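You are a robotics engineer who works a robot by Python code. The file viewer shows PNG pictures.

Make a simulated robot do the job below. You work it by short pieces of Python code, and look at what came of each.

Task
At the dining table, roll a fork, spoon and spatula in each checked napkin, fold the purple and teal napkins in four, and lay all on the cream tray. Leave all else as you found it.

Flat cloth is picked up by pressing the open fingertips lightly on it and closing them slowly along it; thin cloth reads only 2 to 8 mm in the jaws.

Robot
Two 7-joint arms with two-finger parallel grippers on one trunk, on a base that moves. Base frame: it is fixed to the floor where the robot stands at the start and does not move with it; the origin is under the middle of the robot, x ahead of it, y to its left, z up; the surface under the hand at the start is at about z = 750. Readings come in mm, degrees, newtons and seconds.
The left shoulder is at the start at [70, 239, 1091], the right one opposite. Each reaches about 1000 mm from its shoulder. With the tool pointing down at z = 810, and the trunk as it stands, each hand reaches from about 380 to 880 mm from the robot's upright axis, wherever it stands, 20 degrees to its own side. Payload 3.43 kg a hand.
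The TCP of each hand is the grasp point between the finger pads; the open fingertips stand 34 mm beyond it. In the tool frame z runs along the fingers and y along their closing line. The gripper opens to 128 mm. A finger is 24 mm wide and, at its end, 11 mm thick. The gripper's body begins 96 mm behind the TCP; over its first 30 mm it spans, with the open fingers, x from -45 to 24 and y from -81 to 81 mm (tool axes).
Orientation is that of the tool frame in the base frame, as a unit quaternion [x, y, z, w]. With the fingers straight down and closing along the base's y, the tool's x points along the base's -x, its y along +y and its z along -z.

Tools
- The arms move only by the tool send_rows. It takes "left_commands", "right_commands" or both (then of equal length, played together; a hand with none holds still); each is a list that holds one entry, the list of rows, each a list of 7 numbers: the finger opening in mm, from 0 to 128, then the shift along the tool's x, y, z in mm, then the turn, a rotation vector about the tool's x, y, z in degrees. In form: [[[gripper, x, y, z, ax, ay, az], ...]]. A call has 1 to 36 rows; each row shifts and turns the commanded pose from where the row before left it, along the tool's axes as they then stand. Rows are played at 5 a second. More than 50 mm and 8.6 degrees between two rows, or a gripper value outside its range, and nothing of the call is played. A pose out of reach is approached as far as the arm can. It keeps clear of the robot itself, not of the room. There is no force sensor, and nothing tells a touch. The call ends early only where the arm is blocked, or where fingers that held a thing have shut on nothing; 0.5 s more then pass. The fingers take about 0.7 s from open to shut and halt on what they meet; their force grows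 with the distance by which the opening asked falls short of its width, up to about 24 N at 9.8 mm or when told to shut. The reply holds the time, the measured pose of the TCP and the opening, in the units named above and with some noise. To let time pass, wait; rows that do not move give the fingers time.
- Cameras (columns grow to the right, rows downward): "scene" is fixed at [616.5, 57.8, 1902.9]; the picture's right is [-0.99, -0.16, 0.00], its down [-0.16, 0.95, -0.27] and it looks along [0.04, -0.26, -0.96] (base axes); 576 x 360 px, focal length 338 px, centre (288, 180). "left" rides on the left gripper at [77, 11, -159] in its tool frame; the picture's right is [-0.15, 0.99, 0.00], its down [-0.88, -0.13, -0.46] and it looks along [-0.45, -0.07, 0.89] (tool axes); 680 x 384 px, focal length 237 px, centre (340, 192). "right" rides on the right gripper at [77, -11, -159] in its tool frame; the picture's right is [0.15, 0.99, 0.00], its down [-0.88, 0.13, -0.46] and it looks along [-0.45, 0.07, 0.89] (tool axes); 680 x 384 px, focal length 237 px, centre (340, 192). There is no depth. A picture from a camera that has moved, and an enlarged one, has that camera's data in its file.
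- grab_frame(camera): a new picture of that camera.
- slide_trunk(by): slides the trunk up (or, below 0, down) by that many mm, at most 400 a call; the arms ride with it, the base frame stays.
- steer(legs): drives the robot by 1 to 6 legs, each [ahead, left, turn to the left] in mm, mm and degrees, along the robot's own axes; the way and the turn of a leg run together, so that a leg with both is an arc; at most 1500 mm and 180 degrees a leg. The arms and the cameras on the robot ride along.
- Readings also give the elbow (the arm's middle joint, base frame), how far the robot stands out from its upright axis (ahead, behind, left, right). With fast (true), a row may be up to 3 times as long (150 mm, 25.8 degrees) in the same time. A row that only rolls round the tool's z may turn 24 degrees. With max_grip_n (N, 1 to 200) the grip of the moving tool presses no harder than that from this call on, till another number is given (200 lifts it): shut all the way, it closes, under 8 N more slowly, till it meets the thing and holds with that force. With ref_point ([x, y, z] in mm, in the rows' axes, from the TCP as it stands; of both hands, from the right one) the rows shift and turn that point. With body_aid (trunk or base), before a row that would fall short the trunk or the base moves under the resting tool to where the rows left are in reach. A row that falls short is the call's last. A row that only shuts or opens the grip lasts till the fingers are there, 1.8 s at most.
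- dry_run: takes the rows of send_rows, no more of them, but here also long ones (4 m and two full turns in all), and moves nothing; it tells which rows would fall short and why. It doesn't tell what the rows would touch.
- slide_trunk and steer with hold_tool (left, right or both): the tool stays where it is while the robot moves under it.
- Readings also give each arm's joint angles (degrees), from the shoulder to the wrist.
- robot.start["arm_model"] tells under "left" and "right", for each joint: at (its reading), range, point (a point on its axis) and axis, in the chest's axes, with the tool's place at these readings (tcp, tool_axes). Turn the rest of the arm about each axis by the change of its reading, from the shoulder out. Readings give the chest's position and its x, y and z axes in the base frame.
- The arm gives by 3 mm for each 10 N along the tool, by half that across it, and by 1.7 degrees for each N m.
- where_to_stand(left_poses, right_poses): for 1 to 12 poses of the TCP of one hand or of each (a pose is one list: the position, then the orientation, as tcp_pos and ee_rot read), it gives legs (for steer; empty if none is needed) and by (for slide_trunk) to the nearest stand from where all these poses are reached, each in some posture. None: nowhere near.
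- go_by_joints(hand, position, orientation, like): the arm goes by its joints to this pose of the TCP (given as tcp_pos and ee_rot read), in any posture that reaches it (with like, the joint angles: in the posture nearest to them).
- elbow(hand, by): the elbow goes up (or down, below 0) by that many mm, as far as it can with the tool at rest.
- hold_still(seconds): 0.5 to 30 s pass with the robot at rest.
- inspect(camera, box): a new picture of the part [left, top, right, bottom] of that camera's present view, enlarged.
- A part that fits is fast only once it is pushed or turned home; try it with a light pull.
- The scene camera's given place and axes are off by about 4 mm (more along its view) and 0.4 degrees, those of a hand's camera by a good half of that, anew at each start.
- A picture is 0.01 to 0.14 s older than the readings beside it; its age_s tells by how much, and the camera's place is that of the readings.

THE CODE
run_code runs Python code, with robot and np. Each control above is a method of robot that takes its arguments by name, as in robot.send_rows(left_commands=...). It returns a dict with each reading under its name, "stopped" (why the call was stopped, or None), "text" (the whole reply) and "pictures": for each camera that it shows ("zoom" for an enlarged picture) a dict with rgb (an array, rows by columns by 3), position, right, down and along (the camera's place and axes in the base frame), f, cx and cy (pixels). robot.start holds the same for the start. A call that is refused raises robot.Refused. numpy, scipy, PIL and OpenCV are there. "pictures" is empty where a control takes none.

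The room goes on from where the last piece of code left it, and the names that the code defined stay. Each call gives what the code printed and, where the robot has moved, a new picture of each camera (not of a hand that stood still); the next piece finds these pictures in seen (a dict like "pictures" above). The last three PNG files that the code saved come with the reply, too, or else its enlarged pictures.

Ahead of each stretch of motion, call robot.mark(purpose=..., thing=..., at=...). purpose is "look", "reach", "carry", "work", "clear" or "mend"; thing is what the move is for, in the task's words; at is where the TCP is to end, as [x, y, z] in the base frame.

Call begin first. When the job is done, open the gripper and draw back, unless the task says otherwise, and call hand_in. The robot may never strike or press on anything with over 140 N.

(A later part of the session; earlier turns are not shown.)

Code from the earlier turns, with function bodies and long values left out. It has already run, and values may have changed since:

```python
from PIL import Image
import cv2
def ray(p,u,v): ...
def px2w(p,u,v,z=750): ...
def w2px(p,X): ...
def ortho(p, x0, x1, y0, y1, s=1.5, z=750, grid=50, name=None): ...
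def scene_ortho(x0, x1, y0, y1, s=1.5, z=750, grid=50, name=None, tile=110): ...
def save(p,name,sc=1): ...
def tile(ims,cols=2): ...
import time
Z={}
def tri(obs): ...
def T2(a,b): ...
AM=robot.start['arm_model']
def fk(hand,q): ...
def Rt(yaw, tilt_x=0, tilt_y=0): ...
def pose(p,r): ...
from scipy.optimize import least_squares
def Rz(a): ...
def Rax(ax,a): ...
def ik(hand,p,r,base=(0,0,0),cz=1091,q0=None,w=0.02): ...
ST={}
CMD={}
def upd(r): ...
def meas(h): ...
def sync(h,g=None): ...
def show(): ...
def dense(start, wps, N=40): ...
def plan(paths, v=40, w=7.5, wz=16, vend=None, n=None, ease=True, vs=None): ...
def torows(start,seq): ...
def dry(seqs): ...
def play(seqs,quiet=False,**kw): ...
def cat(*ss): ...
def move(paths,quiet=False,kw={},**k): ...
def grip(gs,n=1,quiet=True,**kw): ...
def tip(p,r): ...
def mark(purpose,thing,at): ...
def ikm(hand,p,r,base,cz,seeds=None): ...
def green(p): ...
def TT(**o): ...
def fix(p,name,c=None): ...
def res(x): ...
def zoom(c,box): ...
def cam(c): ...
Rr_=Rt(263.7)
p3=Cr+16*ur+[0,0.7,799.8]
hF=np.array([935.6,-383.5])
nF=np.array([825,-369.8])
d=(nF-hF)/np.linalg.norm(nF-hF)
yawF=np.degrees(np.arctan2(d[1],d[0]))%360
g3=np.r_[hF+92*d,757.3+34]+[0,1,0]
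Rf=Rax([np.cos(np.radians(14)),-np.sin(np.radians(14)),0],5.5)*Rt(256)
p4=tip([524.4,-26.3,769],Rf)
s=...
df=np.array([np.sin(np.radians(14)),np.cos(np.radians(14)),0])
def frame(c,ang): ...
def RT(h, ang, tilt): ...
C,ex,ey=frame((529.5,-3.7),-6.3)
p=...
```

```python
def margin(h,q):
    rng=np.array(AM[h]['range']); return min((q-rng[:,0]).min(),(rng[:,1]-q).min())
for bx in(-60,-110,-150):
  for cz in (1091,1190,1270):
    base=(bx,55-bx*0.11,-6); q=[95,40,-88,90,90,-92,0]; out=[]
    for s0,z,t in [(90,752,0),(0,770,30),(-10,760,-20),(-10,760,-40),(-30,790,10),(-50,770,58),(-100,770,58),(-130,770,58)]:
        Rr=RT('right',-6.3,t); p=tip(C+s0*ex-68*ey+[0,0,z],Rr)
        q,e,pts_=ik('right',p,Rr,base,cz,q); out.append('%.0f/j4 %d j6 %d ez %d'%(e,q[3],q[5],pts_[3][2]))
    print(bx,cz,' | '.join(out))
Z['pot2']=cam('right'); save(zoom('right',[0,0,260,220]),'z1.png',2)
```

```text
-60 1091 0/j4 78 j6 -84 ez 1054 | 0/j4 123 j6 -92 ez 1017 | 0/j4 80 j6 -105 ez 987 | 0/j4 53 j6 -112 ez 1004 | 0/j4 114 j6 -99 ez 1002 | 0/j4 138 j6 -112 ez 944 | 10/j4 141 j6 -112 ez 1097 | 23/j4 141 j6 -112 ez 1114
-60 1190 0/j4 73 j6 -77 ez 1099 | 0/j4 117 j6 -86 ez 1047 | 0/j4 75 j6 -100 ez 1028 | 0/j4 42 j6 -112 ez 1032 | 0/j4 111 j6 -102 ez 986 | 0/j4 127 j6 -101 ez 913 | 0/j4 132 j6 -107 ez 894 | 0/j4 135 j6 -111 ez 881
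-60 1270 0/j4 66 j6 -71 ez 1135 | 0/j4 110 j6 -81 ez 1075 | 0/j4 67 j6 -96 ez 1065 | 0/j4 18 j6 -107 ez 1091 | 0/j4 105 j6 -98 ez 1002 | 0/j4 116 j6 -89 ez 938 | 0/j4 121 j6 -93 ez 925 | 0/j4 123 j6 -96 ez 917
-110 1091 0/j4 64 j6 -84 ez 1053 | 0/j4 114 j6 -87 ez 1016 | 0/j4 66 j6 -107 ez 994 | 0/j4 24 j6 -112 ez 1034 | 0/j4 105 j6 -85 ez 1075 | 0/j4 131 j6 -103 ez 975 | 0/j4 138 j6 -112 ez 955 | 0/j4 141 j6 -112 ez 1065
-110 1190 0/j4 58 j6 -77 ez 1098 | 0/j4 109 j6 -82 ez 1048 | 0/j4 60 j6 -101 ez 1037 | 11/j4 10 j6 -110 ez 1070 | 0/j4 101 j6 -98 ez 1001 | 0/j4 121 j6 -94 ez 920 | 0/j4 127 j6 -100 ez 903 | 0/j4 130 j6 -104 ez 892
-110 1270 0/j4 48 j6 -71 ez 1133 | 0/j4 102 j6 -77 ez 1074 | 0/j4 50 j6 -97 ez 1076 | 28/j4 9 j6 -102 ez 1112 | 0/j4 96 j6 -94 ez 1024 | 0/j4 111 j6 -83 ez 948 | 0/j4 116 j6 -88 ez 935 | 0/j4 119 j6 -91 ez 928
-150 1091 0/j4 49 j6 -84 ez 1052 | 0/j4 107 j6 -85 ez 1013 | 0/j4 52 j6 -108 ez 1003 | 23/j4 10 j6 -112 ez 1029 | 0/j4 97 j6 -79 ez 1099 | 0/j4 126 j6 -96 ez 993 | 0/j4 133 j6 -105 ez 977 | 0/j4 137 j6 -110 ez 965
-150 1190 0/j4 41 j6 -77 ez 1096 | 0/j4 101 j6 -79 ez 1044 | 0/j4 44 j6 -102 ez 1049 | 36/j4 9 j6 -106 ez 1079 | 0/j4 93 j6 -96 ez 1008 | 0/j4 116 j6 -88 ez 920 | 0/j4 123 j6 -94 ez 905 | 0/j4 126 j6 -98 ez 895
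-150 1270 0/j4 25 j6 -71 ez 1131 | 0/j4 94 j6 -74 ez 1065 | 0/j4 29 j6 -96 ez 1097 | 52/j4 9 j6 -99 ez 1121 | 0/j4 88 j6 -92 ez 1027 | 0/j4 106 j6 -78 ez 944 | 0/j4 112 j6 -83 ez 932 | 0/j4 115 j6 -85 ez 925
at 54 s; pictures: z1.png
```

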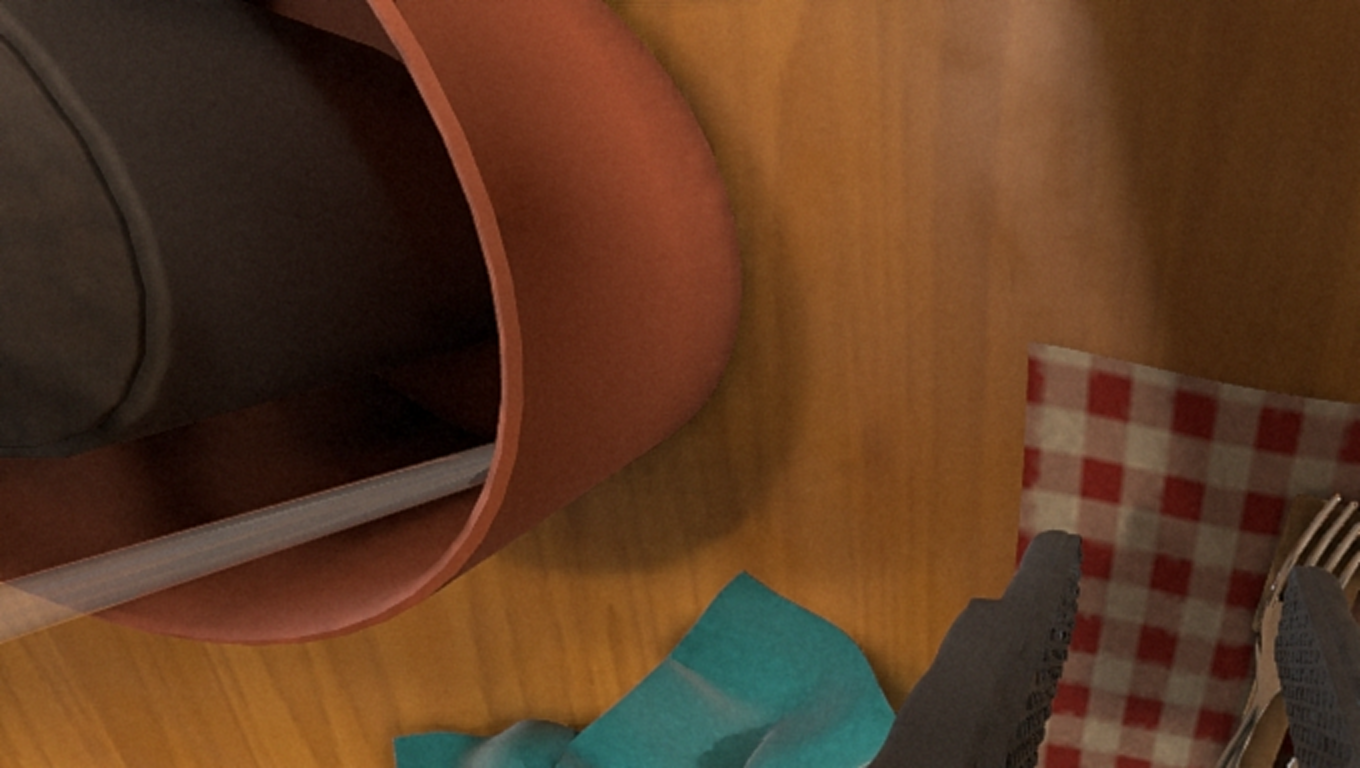

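```python
pz=zoom('right',[0,0,260,220]); ps=fix(Z['s_pot'],'scene'); pr=fix(Z['r_pl'],'right')
A=[(pz,u/2,v/2) for u,v in [(395,0),(470,150),(515,300),(522,400),(495,520),(400,615),(250,645)]]+[(ps,u,v) for u,v in [(397,190),(280,72),(275,327),(360,103),(175,287),(142,222)]]+[(pr,u,v) for u,v in [(107,105),(160,55),(240,46),(320,75)]]
def f(x): return [np.linalg.norm(px2w(p,u,v,x[2])[:2]-x[:2])-x[3] for p,u,v in A]
s_=least_squares(f,[780,-180,860,90]); print(s_.x,np.round(s_.fun,1)); POT=s_.x
print('stick top',[px2w(ps,231,279,z).round() for z in (900,940,980)])
```

```text
[ 780.38798776 -181.93426715  868.0932048    90.03355689] [-0.2 -1.2 -1.6 -1.8 -1.3 -1.2 -1.  -0.   1.2  4.   2.4  1.2  0.5  0.2
 -5.5 -0.8  5. ]
stick top [array([ 789., -113.,  900.]), array([ 782., -106.,  940.]), array([776., -99., 980.])]
at 54 s; pictures: 136_zoom.png
```

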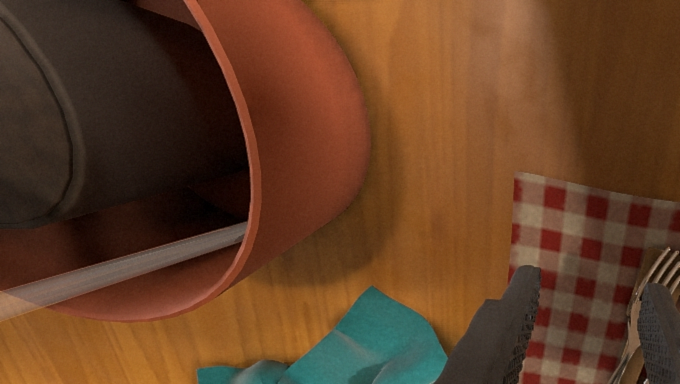

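```python
p=cam('left'); save(zoom('left',[0,90,400,330]),'z1.png',2)
ortho(p,-1000,700,-500,900,0.6,z=0,grid=100,name='o1.png');
```

```text
at 54 s; pictures: z1.png, o1.png
```

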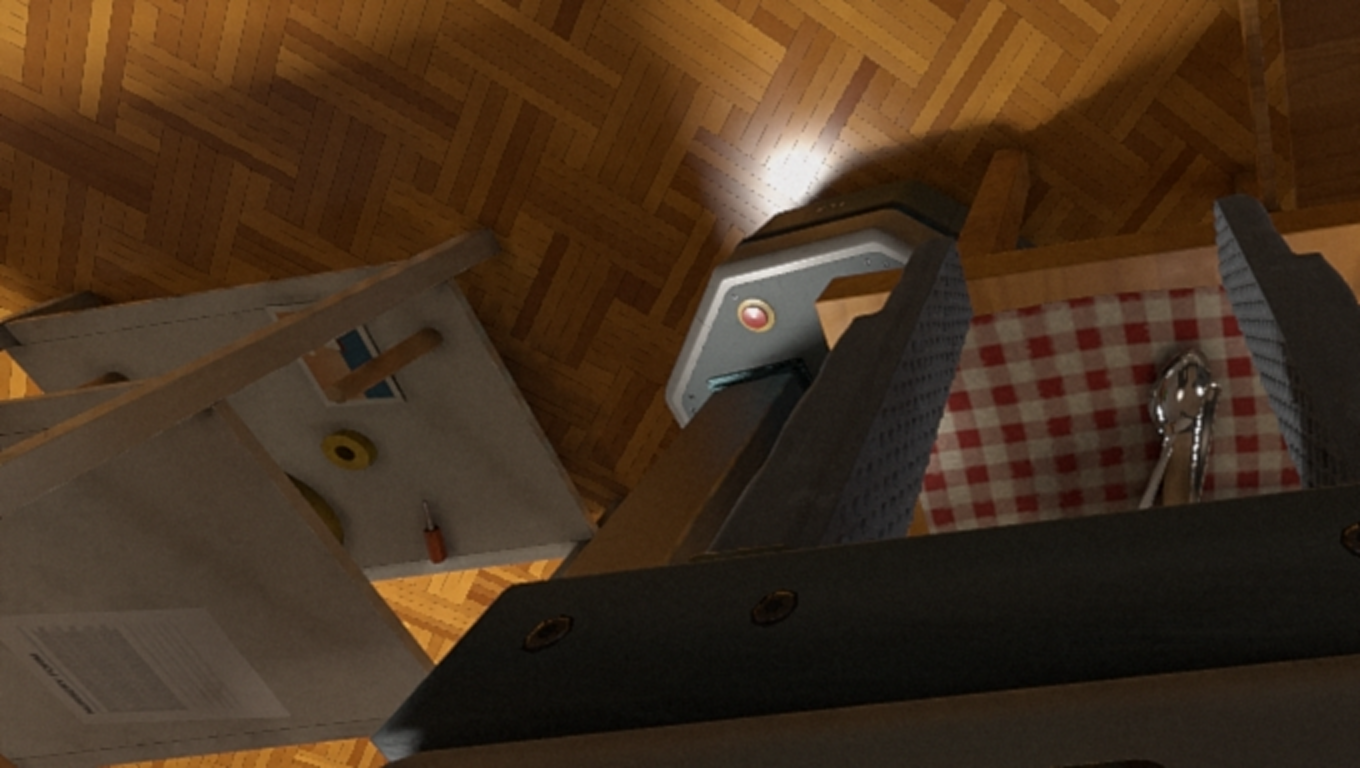

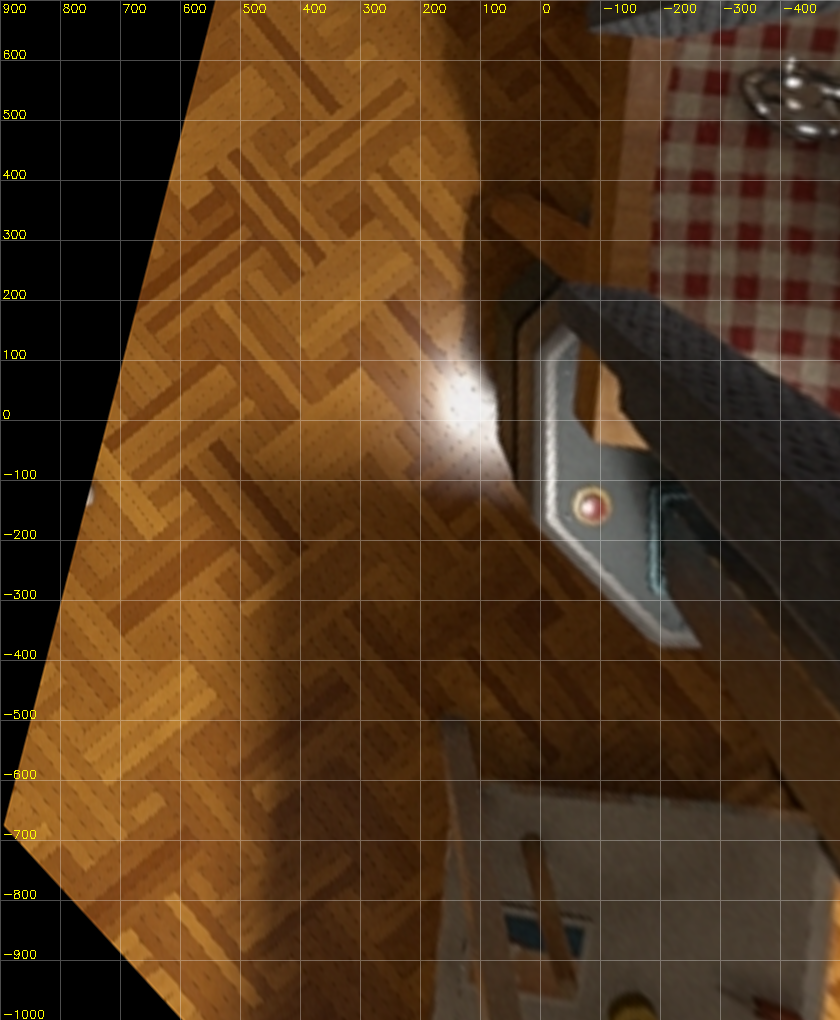

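```python
mark('reach','red checked napkin',[560,-110,890])
r=upd(robot.steer(legs=[[-140,50,0],[-26,211,-6]],hold_tool='both')); print(r['stopped'])
r=upd(robot.slide_trunk(by=100,hold_tool='both')); print(r['text'])
sync('left');sync('right')
```

```text
None
time: 64.6
left_tcp_pos: [529.0, 249.0, 1000.0]
left_ee_rot: [0.743, 0.669, -0.001, 0.001]
left_opening: 69.0
left_joint angles: [88.5, 47.2, -80.0, 112.6, 92.2, -98.5, -24.6]
left_elbow: [386.0, 554.0, 1187.0]
right_tcp_pos: [561.0, -111.8, 888.3]
right_ee_rot: [-0.669, 0.743, -0.002, -0.004]
right_opening: 48.5
right_joint angles: [83.0, 27.5, -89.1, 94.6, 83.3, -88.5, -22.8]
right_elbow: [366.0, -389.0, 1142.0]
trunk travel left (down, up): [-672.0, 268.0]
robot x, y, heading: [-48.6, 64.6, -5.9]
stands out: [690.0, 300.0, 610.0, 480.0]
chest position: [-45.9, 64.9, 1189.6]
chest axes: [[0.9946, -0.1035, -0.0044], [0.1035, 0.9946, -0.0006], [0.0045, 0.0002, 1.0]]
at 65 s; pictures: scene
```

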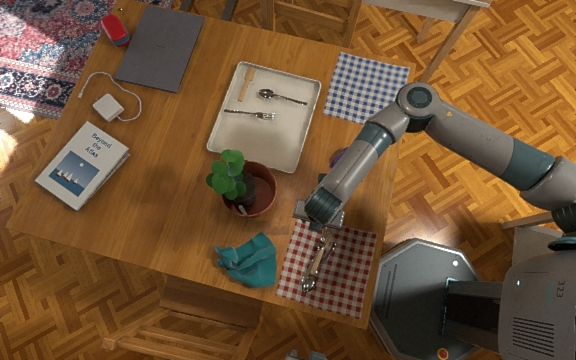

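```python
def lortho(C,ex,ey,sr,tr,sc=3,z=760,name=None,p=None,grid=20):
    # top view in a napkin frame; up=+s, left=+t
    ss=np.arange(sr[1],sr[0],-1/sc); ts=np.arange(tr[1],tr[0],-1/sc)
    S_,T_=np.meshgrid(ss,ts,indexing='ij'); P=C+S_[...,None]*ex+T_[...,None]*ey+np.array([0,0,z])
    if p is None:
        c=w2px(cam('scene'),P[[0,0,-1,-1],[0,-1,0,-1]]); u0,v0=c.min(0)-2; u1,v1=c.max(0)+2
        im=np.zeros(P.shape[:2]+(3,),np.uint8); W,H=120,75; ps=[]
        for u in np.arange(max(u0,0),min(u1,576),W-6):
            for v in np.arange(max(v0,0),min(v1,360),H-6):
                u_=min(u,576-W); v_=min(v,360-H); ps.append(zoom('scene',[u_,v_,u_+W,v_+H]))
    else: ps=[p]; im=np.zeros(P.shape[:2]+(3,),np.uint8)
    for q in ps:
        uv=w2px(q,P).astype(np.float32); H_,W_=q['rgb'].shape[:2]
        m=(uv[...,0]>2)&(uv[...,0]<W_-2)&(uv[...,1]>2)&(uv[...,1]<H_-2)&(((P-q['position'])@q['along'])>0)
        im[m]=cv2.remap(q['rgb'],uv[...,0]-.5,uv[...,1]-.5,cv2.INTER_CUBIC)[m]
    im=bright(im)
    if grid:
        ov=im.copy()
        S1=np.arange(np.ceil(sr[0]/grid)*grid,sr[1]+1,grid); T1=np.arange(np.ceil(tr[0]/grid)*grid,tr[1]+1,grid)
        for a in S1: cv2.line(ov,(0,int((sr[1]-a)*sc)),(im.shape[1],int((sr[1]-a)*sc)),(255,255,255),1)
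        for a in T1: cv2.line(ov,(int((tr[1]-a)*sc),0),(int((tr[1]-a)*sc),im.shape[0]),(255,255,255),1)
        im=cv2.addWeighted(ov,.22,im,.78,0)
        for a in S1: cv2.putText(im,str(int(a)),(2,int((sr[1]-a)*sc)-2),0,0.4,(255,255,0),1)
        for a in T1: cv2.putText(im,str(int(a)),(int((tr[1]-a)*sc)+2,12),0,0.4,(255,255,0),1)
    if name: Image.fromarray(im).save(name)
    return im
def bright(im,g=0.72): return (255*(im/255.)**g).astype(np.uint8)
lortho(C,ex,ey,(-200,140),(-170,170),3,760,'o1.png')
ANG=-6.3
def WP(h,s,z,tilt,g,t=68,ang=None):
    Rr=RT(h,ANG if ang is None else ang,tilt); sg=1 if h=='left' else -1
    return (tip(C+s*ex+sg*t*ey+[0,0,z],Rr),Rr,g)
def both(lst,t=68): return {h:[WP(h,*w,t=t) for w in lst] for h in('left','right')}
for t in (68,58):
    dry(plan(both([(-10,800,0,80),(85,756,0,40),(30,830,15,0),(-30,775,35,0),(-10,790,-20,70),(-10,765,-38,70),(-30,790,10,0),(-60,770,58,0),(-120,770,58,0)],t)))
```

```text
DRY: every row is in reach
DRY: every row is in reach
at 65 s; pictures: scene, o1.png
```

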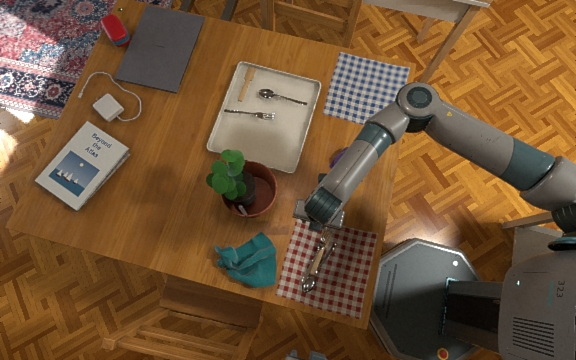

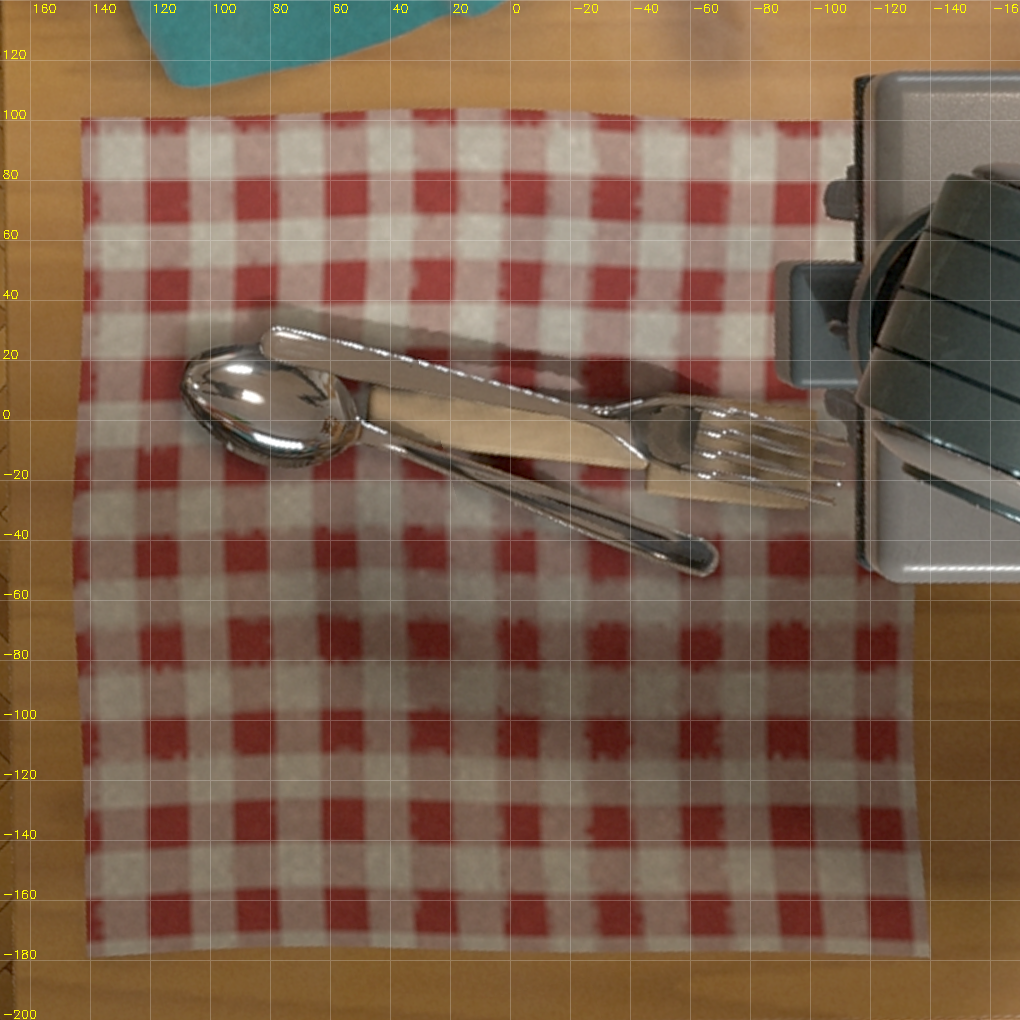

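```python
C=C+4*ey
s=plan({'left':[WP('left',55,900,0,50,t=130),WP('left',74,790,0,44),WP('left',74,757,0,44)],'right':[WP('right',55,840,0,48,t=80),WP('right',73,790,0,44),WP('right',73,757,0,44)]},vs=[42,35,16])
mark('reach','red checked napkin',s['right'][-1][0]); play(s,quiet=True)
def zerr(): return {h:(round(meas(h)[0][2]-34,1),round(meas(h)[0][2]-CMD[h][0][2],1)) for h in('left','right')}
def shift(d,hands=('left','right'),n=1,quiet=True,**kw):
    seqs={}
    for h in hands:
        dd=np.array(d[h] if isinstance(d,dict) else d,float)
        seqs[h]=[(CMD[h][0]+dd*(i+1)/n,CMD[h][1],CMD[h][2]) for i in range(n)]
    return play(seqs,quiet=quiet,**kw)
print(zerr())
for k in range(3):
    shift([0,0,-2.5]); print(zerr())
show()
save(tile([bright(cam('left')['rgb']),bright(cam('right')['rgb'])]),'z1.png')
```

```text
{'left': (np.float64(757.1), np.float64(0.1)), 'right': (np.float64(757.3), np.float64(0.3))}
{'left': (np.float64(754.9), np.float64(0.4)), 'right': (np.float64(755.1), np.float64(0.6))}
{'left': (np.float64(751.8), np.float64(-0.2)), 'right': (np.float64(753.1), np.float64(1.1))}
{'left': (np.float64(751.5), np.float64(2.0)), 'right': (np.float64(750.1), np.float64(0.6))}
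left [611.8  60.7 785.5] err [0.8 1.  2. ] rot err 0.2 open 42.9 z [ 0.  0. -1.] x [0.11 0.99 0.  ] q [74, 18, -89, 79, 75, -83, -28] elb [452.0, 357.0, 1075.0]
right [594.8 -75.2 784.1] err [-0.2  0.1  0.6] rot err 0.2 open 45.5 z [ 0.  0. -1.] x [-0.11 -0.99 -0.  ] q [75, 19, -91, 80, 77, -81, -27] elb [380.0, -333.0, 1082.0]
t 70.0 base [-48.6, 64.5, -5.9] chest [-46.0, 64.2, 1191.6] stopped None
at 70 s; pictures: scene, right, left, z1.png
```

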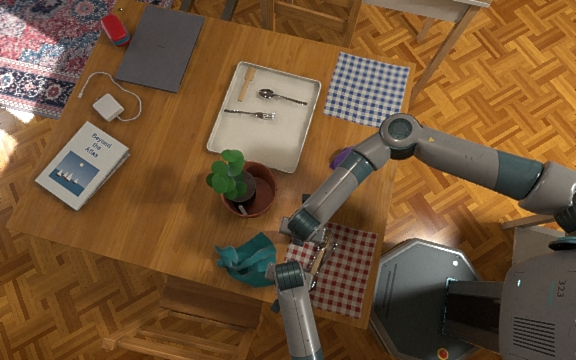

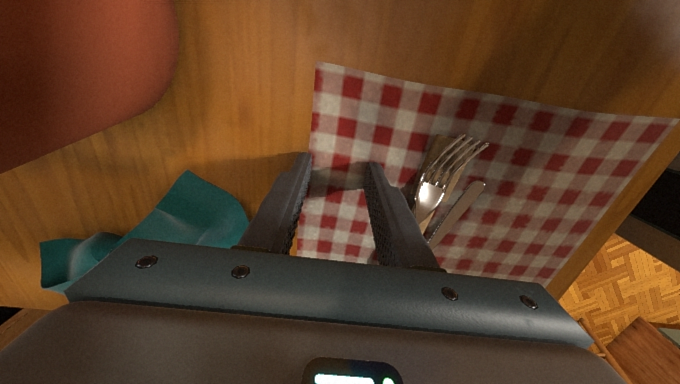

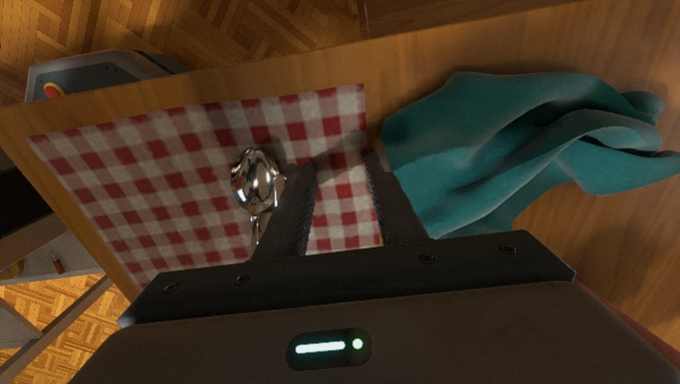

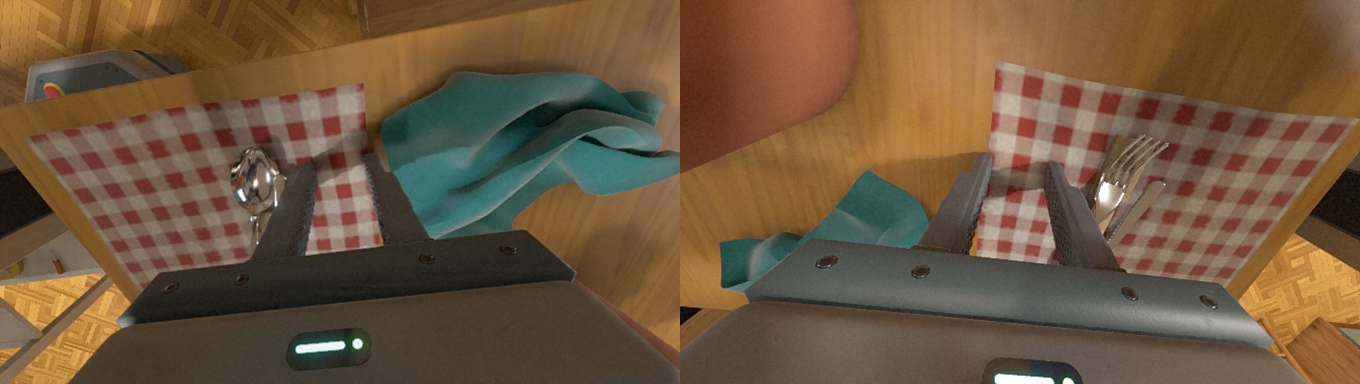

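```python
shift({'left':[0,0,0.5],'right':[0,0,-1.8]}); print(zerr())
def pinch(dirs,g0=None,n=7,keep=1.0,force=24):
    # dirs: {hand: unit vector from the TCP toward the finger that stays put, or zeros}
    seqs={}
    for h,d in dirs.items():
        p,r,g=CMD[h]
        seqs[h]=[(p+np.array(d,float)*keep*(g/2-2)*min((i+1)/n,1),r,max(g*(1-(i+1)/n),0)) for i in range(n+1)]
    return play(seqs,max_grip_n=force)
mark('work','red checked napkin',CMD['right'][0]-20*ex)
t0=time.time(); pinch({'left':-ex,'right':-ex}); print(time.time()-t0)
def hz(box=[200,60,480,218],name='z1.png',hands=('left','right')):
    save(tile([bright(zoom(h,box)['rgb']) for h in hands]),name)
hz()
```

```text
{'left': (np.float64(751.5), np.float64(1.5)), 'right': (np.float64(749.2), np.float64(1.5))}
left [591.9  63.1 785.5] err [0.8 1.2 1.5] rot err 0.4 open 2.0 z [ 0.01 -0.   -1.  ] x [ 0.11  0.99 -0.  ] q [73, 20, -90, 84, 74, -83, -25] elb [449.0, 370.0, 1072.0]
right [575.2 -73.1 782.9] err [0.  0.  1.2] rot err 0.1 open 0.0 z [-0.  0. -1.] x [-0.11 -0.99 -0.  ] q [74, 21, -92, 85, 76, -82, -24] elb [375.0, -343.0, 1079.0]
t 72.4 base [-48.6, 64.5, -5.9] chest [-45.7, 64.1, 1191.5] stopped None
6.185818672180176
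at 72 s; pictures: scene, right, left, z1.png
```

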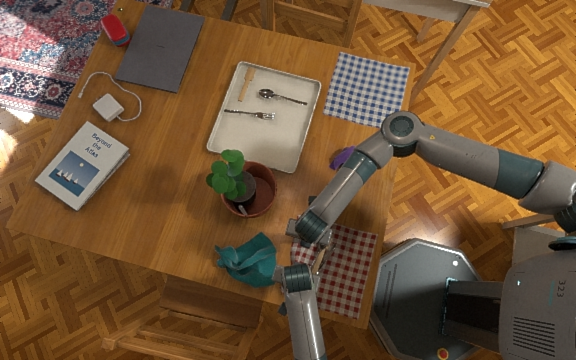

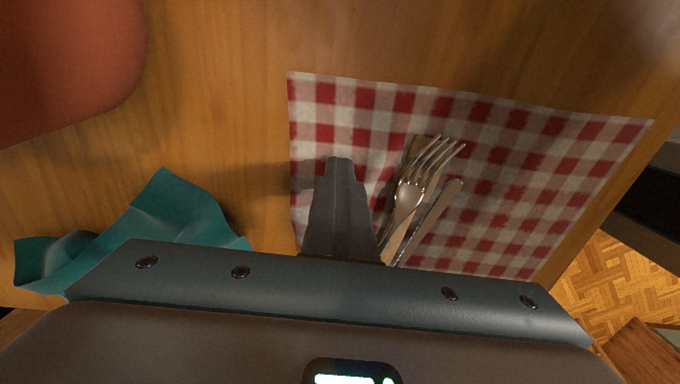

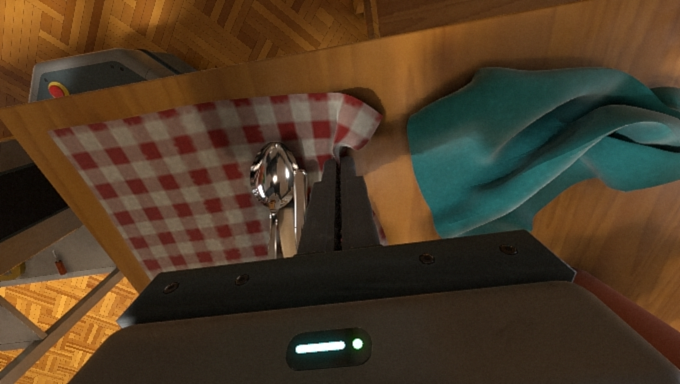

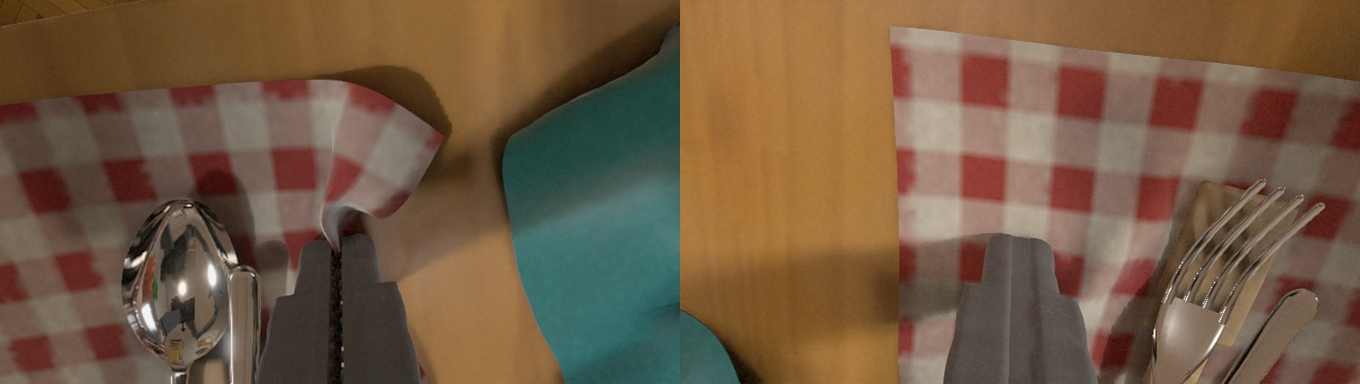

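```python
a=lortho(C,ex,ey,(-60,130),(-160,20),3.5,751,p=cam('right')); b=lortho(C,ex,ey,(-60,130),(-20,160),3.5,752,p=cam('left'))
save(tile([b,a]),'o1.png')
def st(h): 
    p,r=meas(h); q=p+r.apply([0,0,34])-C; return np.array([q@ex,q@ey,q[2]]).round(1)
print(st('left'),st('right'))
```

```text
[ 54.9  69.2 751.5] [ 53.  -67.9 748.9]
at 73 s; pictures: o1.png
```

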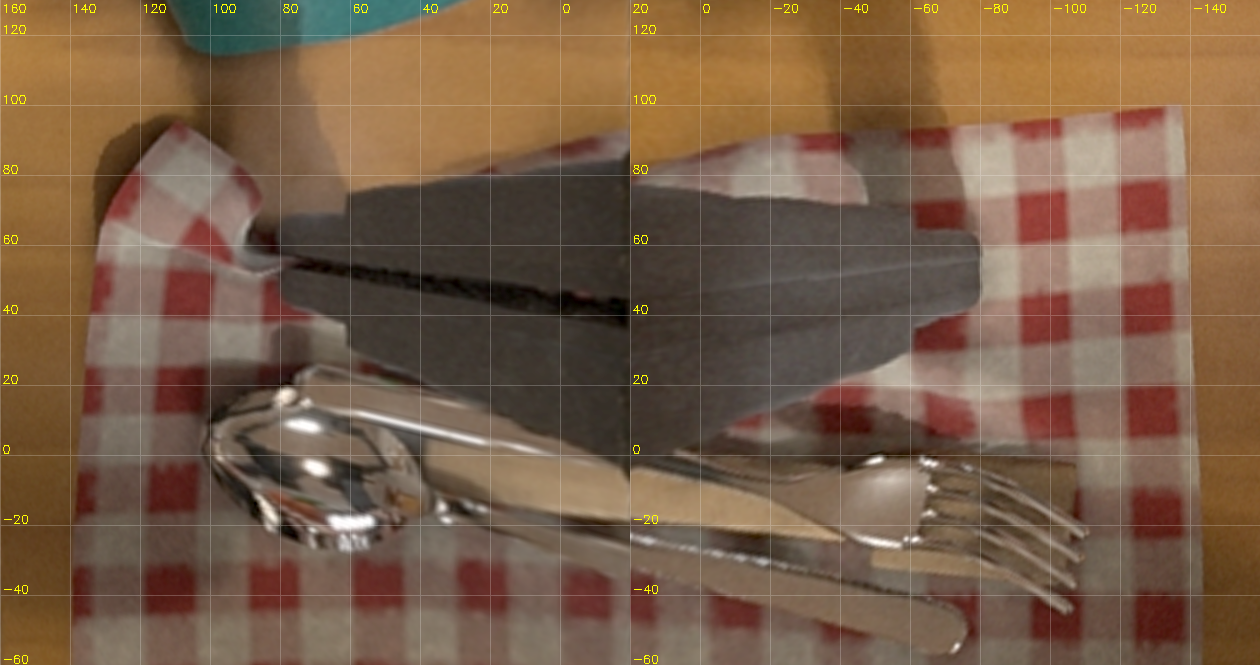

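```python
mark('mend','red checked napkin',WP('right',48,748,0,0)[0])
move({'right':[WP('right',55,758,0,0),WP('right',65,758,0,38)]},v=12,quiet=True)
move({'right':[WP('right',65,747.7,0,38)]},v=6,quiet=True); print(zerr())
pinch({'right':-ex},n=6)
hz()
```

```text
{'left': (np.float64(751.5), np.float64(1.5)), 'right': (np.float64(749.1), np.float64(1.4))}
left [591.6  63.  785.5] err [0.5 1.1 1.5] rot err 0.4 open 2.0 z [ 0.01 -0.   -1.  ] x [0.11 0.99 0.  ] q [73, 20, -90, 84, 74, -83, -25] elb [449.0, 369.0, 1072.0]
right [570.4 -72.5 782.9] err [0.2 0.1 1.2] rot err 0.3 open 0.0 z [ 0.  0. -1.] x [-0.11 -0.99 -0.  ] q [74, 21, -92, 86, 76, -81, -23] elb [374.0, -346.0, 1081.0]
t 75.9 base [-48.6, 64.5, -5.9] chest [-45.8, 64.1, 1191.5] stopped None
at 76 s; pictures: scene, right, z1.png
```

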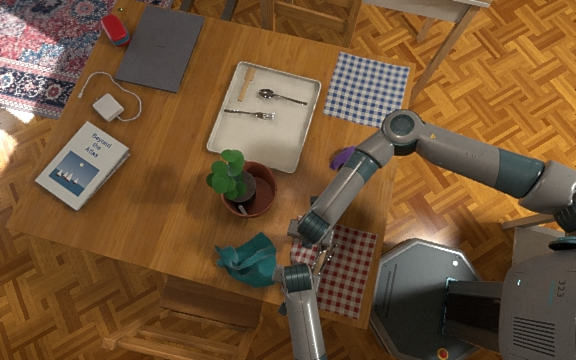

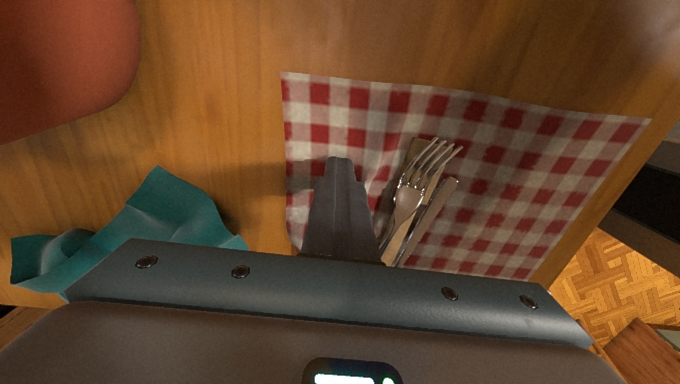

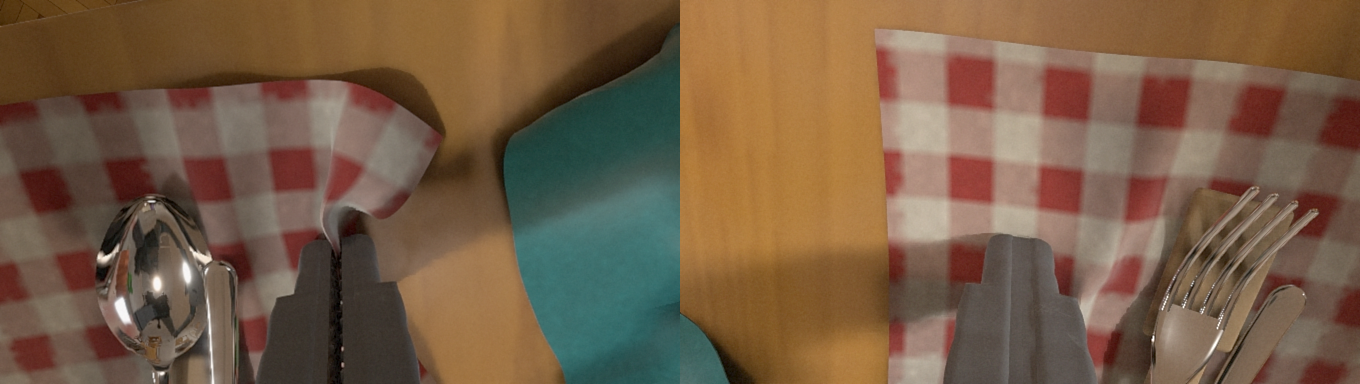

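```python
a=lortho(C,ex,ey,(-80,130),(-160,20),3.5,751,p=cam('right')); b=lortho(C,ex,ey,(-80,130),(-20,160),3.5,752,p=cam('left'))
save(tile([b,a]),'o1.png')
hz([285,125,398,189],'z1.png')
print(st('left'),st('right'),[np.degrees(np.arcsin(meas(h)[1].apply([0,0,1])@ex)).round(2) for h in('left','right')])
```

```text
[ 54.6  69.1 751.5] [ 48.3 -67.7 748.9] [np.float64(0.32), np.float64(0.23)]
at 76 s; pictures: o1.png, z1.png
```

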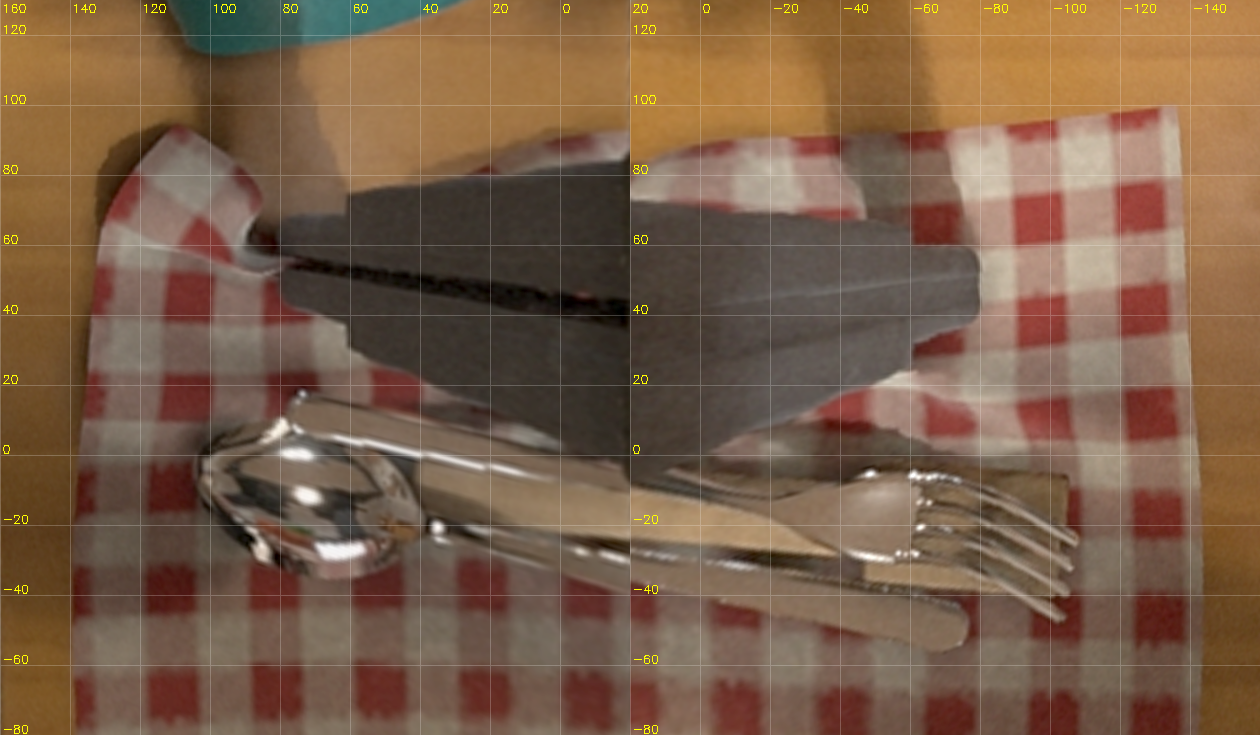

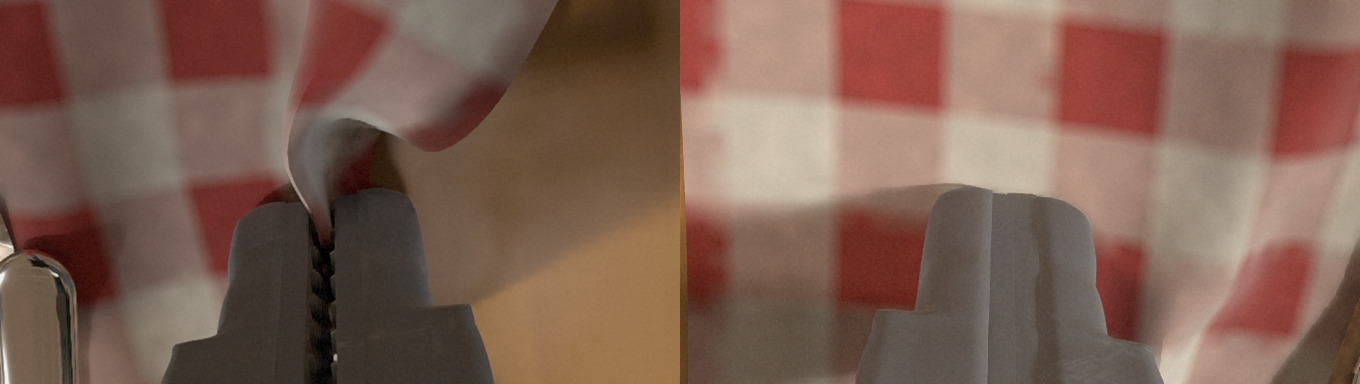

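```python
move({'right':[WP('right',50,757,0,0),WP('right',60,757,-0.3,42)]},v=12,quiet=True)
move({'right':[WP('right',60,749.6,-0.3,42)]},v=4,quiet=True); print(zerr())
a=bright(zoom('right',[250,100,430,202])['rgb'])
grip({'right':22},n=6,quiet=False); print(zerr())
b=bright(zoom('right',[250,100,430,202])['rgb'])
save(tile([a,b]),'z1.png')
```

```text
{'left': (np.float64(751.5), np.float64(1.5)), 'right': (np.float64(750.3), np.float64(0.7))}
left [591.6  63.  785.5] err [0.5 1.1 1.5] rot err 0.4 open 2.0 z [ 0.01 -0.   -1.  ] x [0.11 0.99 0.  ] q [73, 20, -90, 84, 74, -83, -25] elb [449.0, 369.0, 1072.0]
right [581.9 -73.8 784.3] err [-0.4  0.1  0.7] rot err 0.1 open 22.1 z [-0.  0. -1.] x [-0.11 -0.99 -0.  ] q [75, 20, -92, 84, 76, -81, -25] elb [377.0, -340.0, 1081.0]
t 79.3 base [-48.6, 64.5, -5.9] chest [-45.7, 64.2, 1191.5] stopped None
{'left': (np.float64(751.5), np.float64(1.5)), 'right': (np.float64(750.3), np.float64(0.7))}
at 79 s; pictures: scene, right, z1.png
```

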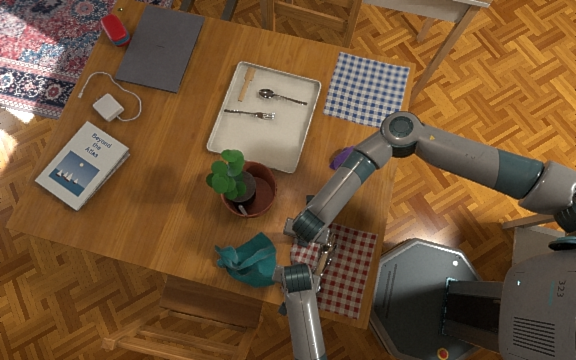

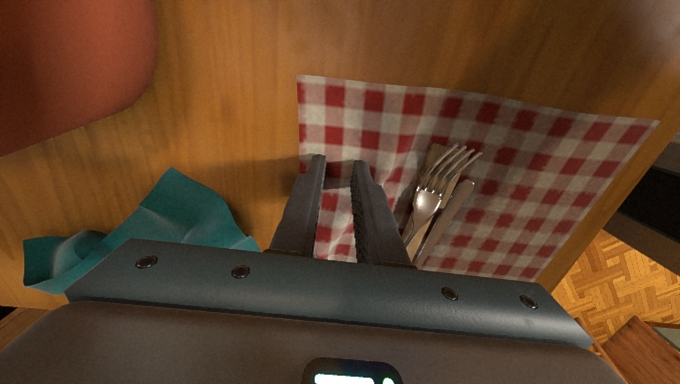

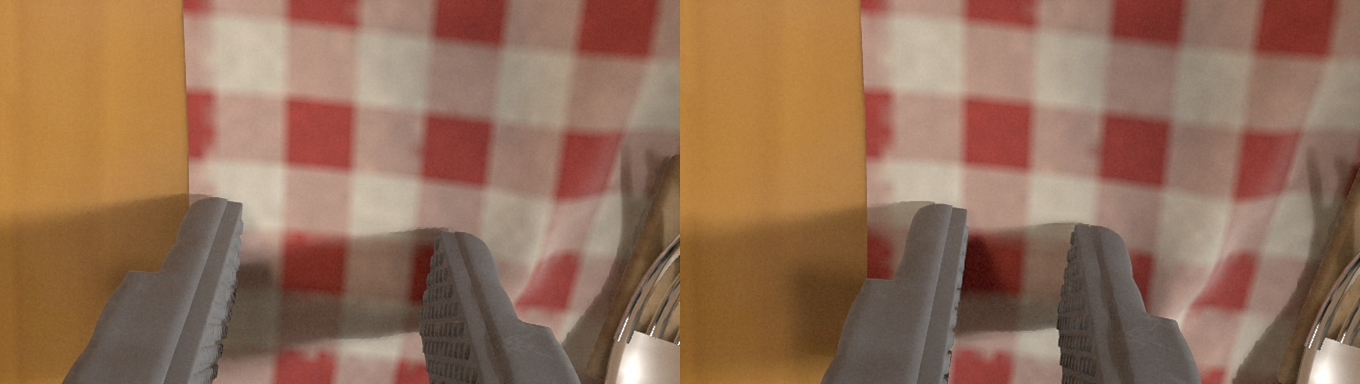

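```python
move({'right':[WP('right',60,750,-0.3,42)]},quiet=True)
move({'right':[WP('right',60,746.0,-0.3,42)]},v=2.5,quiet=True); print(zerr())
a=bright(zoom('right',[250,100,430,202])['rgb'])
grip({'right':22},n=6,quiet=False); print(zerr())
b=bright(zoom('right',[250,100,430,202])['rgb'])
save(tile([a,b]),'z1.png')
```

```text
{'left': (np.float64(751.6), np.float64(1.6)), 'right': (np.float64(748.2), np.float64(2.2))}
left [591.5  62.9 785.5] err [0.4 1.  1.5] rot err 0.4 open 2.0 z [ 0.01 -0.   -1.  ] x [0.11 0.99 0.  ] q [73, 20, -90, 84, 74, -83, -25] elb [449.0, 369.0, 1072.0]
right [582.4 -73.6 782.2] err [0.1 0.3 2.2] rot err 0.3 open 19.5 z [-0.01  0.   -1.  ] x [-0.11 -0.99 -0.  ] q [74, 20, -92, 83, 76, -81, -26] elb [377.0, -339.0, 1080.0]
t 83.6 base [-48.6, 64.5, -5.9] chest [-46.0, 64.1, 1191.5] stopped None
{'left': (np.float64(751.5), np.float64(1.5)), 'right': (np.float64(748.2), np.float64(2.2))}
at 84 s; pictures: scene, z1.png
```

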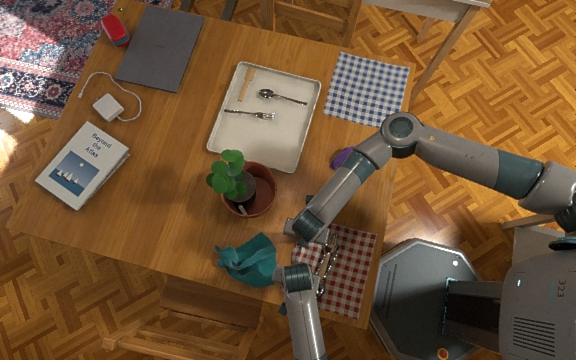

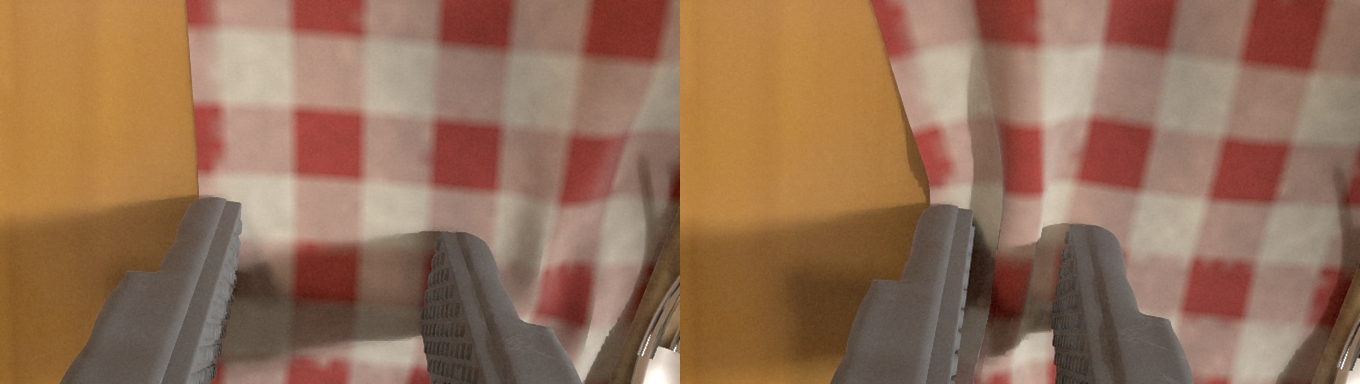

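```python
grip({'right':0},n=5,quiet=False)
a=lortho(C,ex,ey,(-130,110),(-160,20),3.5,754,p=cam('right')); b=lortho(C,ex,ey,(-130,110),(-20,160),3.5,754,p=cam('left'))
save(tile([b,a]),'o1.png')
lortho(C,ex,ey,(-200,140),(-170,170),2.5,758,'o2.png');
```

```text
left [591.5  63.  785.5] err [0.4 1.1 1.5] rot err 0.4 open 2.0 z [ 0.01 -0.   -1.  ] x [0.11 0.99 0.  ] q [73, 20, -90, 84, 74, -83, -25] elb [449.0, 369.0, 1072.0]
right [582.5 -73.8 782.2] err [0.2 0.1 2.2] rot err 0.3 open 7.6 z [-0.01  0.01 -1.  ] x [-0.11 -0.99 -0.01] q [74, 20, -92, 83, 76, -81, -26] elb [377.0, -339.0, 1080.0]
t 90.2 base [-48.6, 64.5, -5.9] chest [-46.0, 64.2, 1191.5] stopped None
at 90 s; pictures: scene, right, o1.png, o2.png
```

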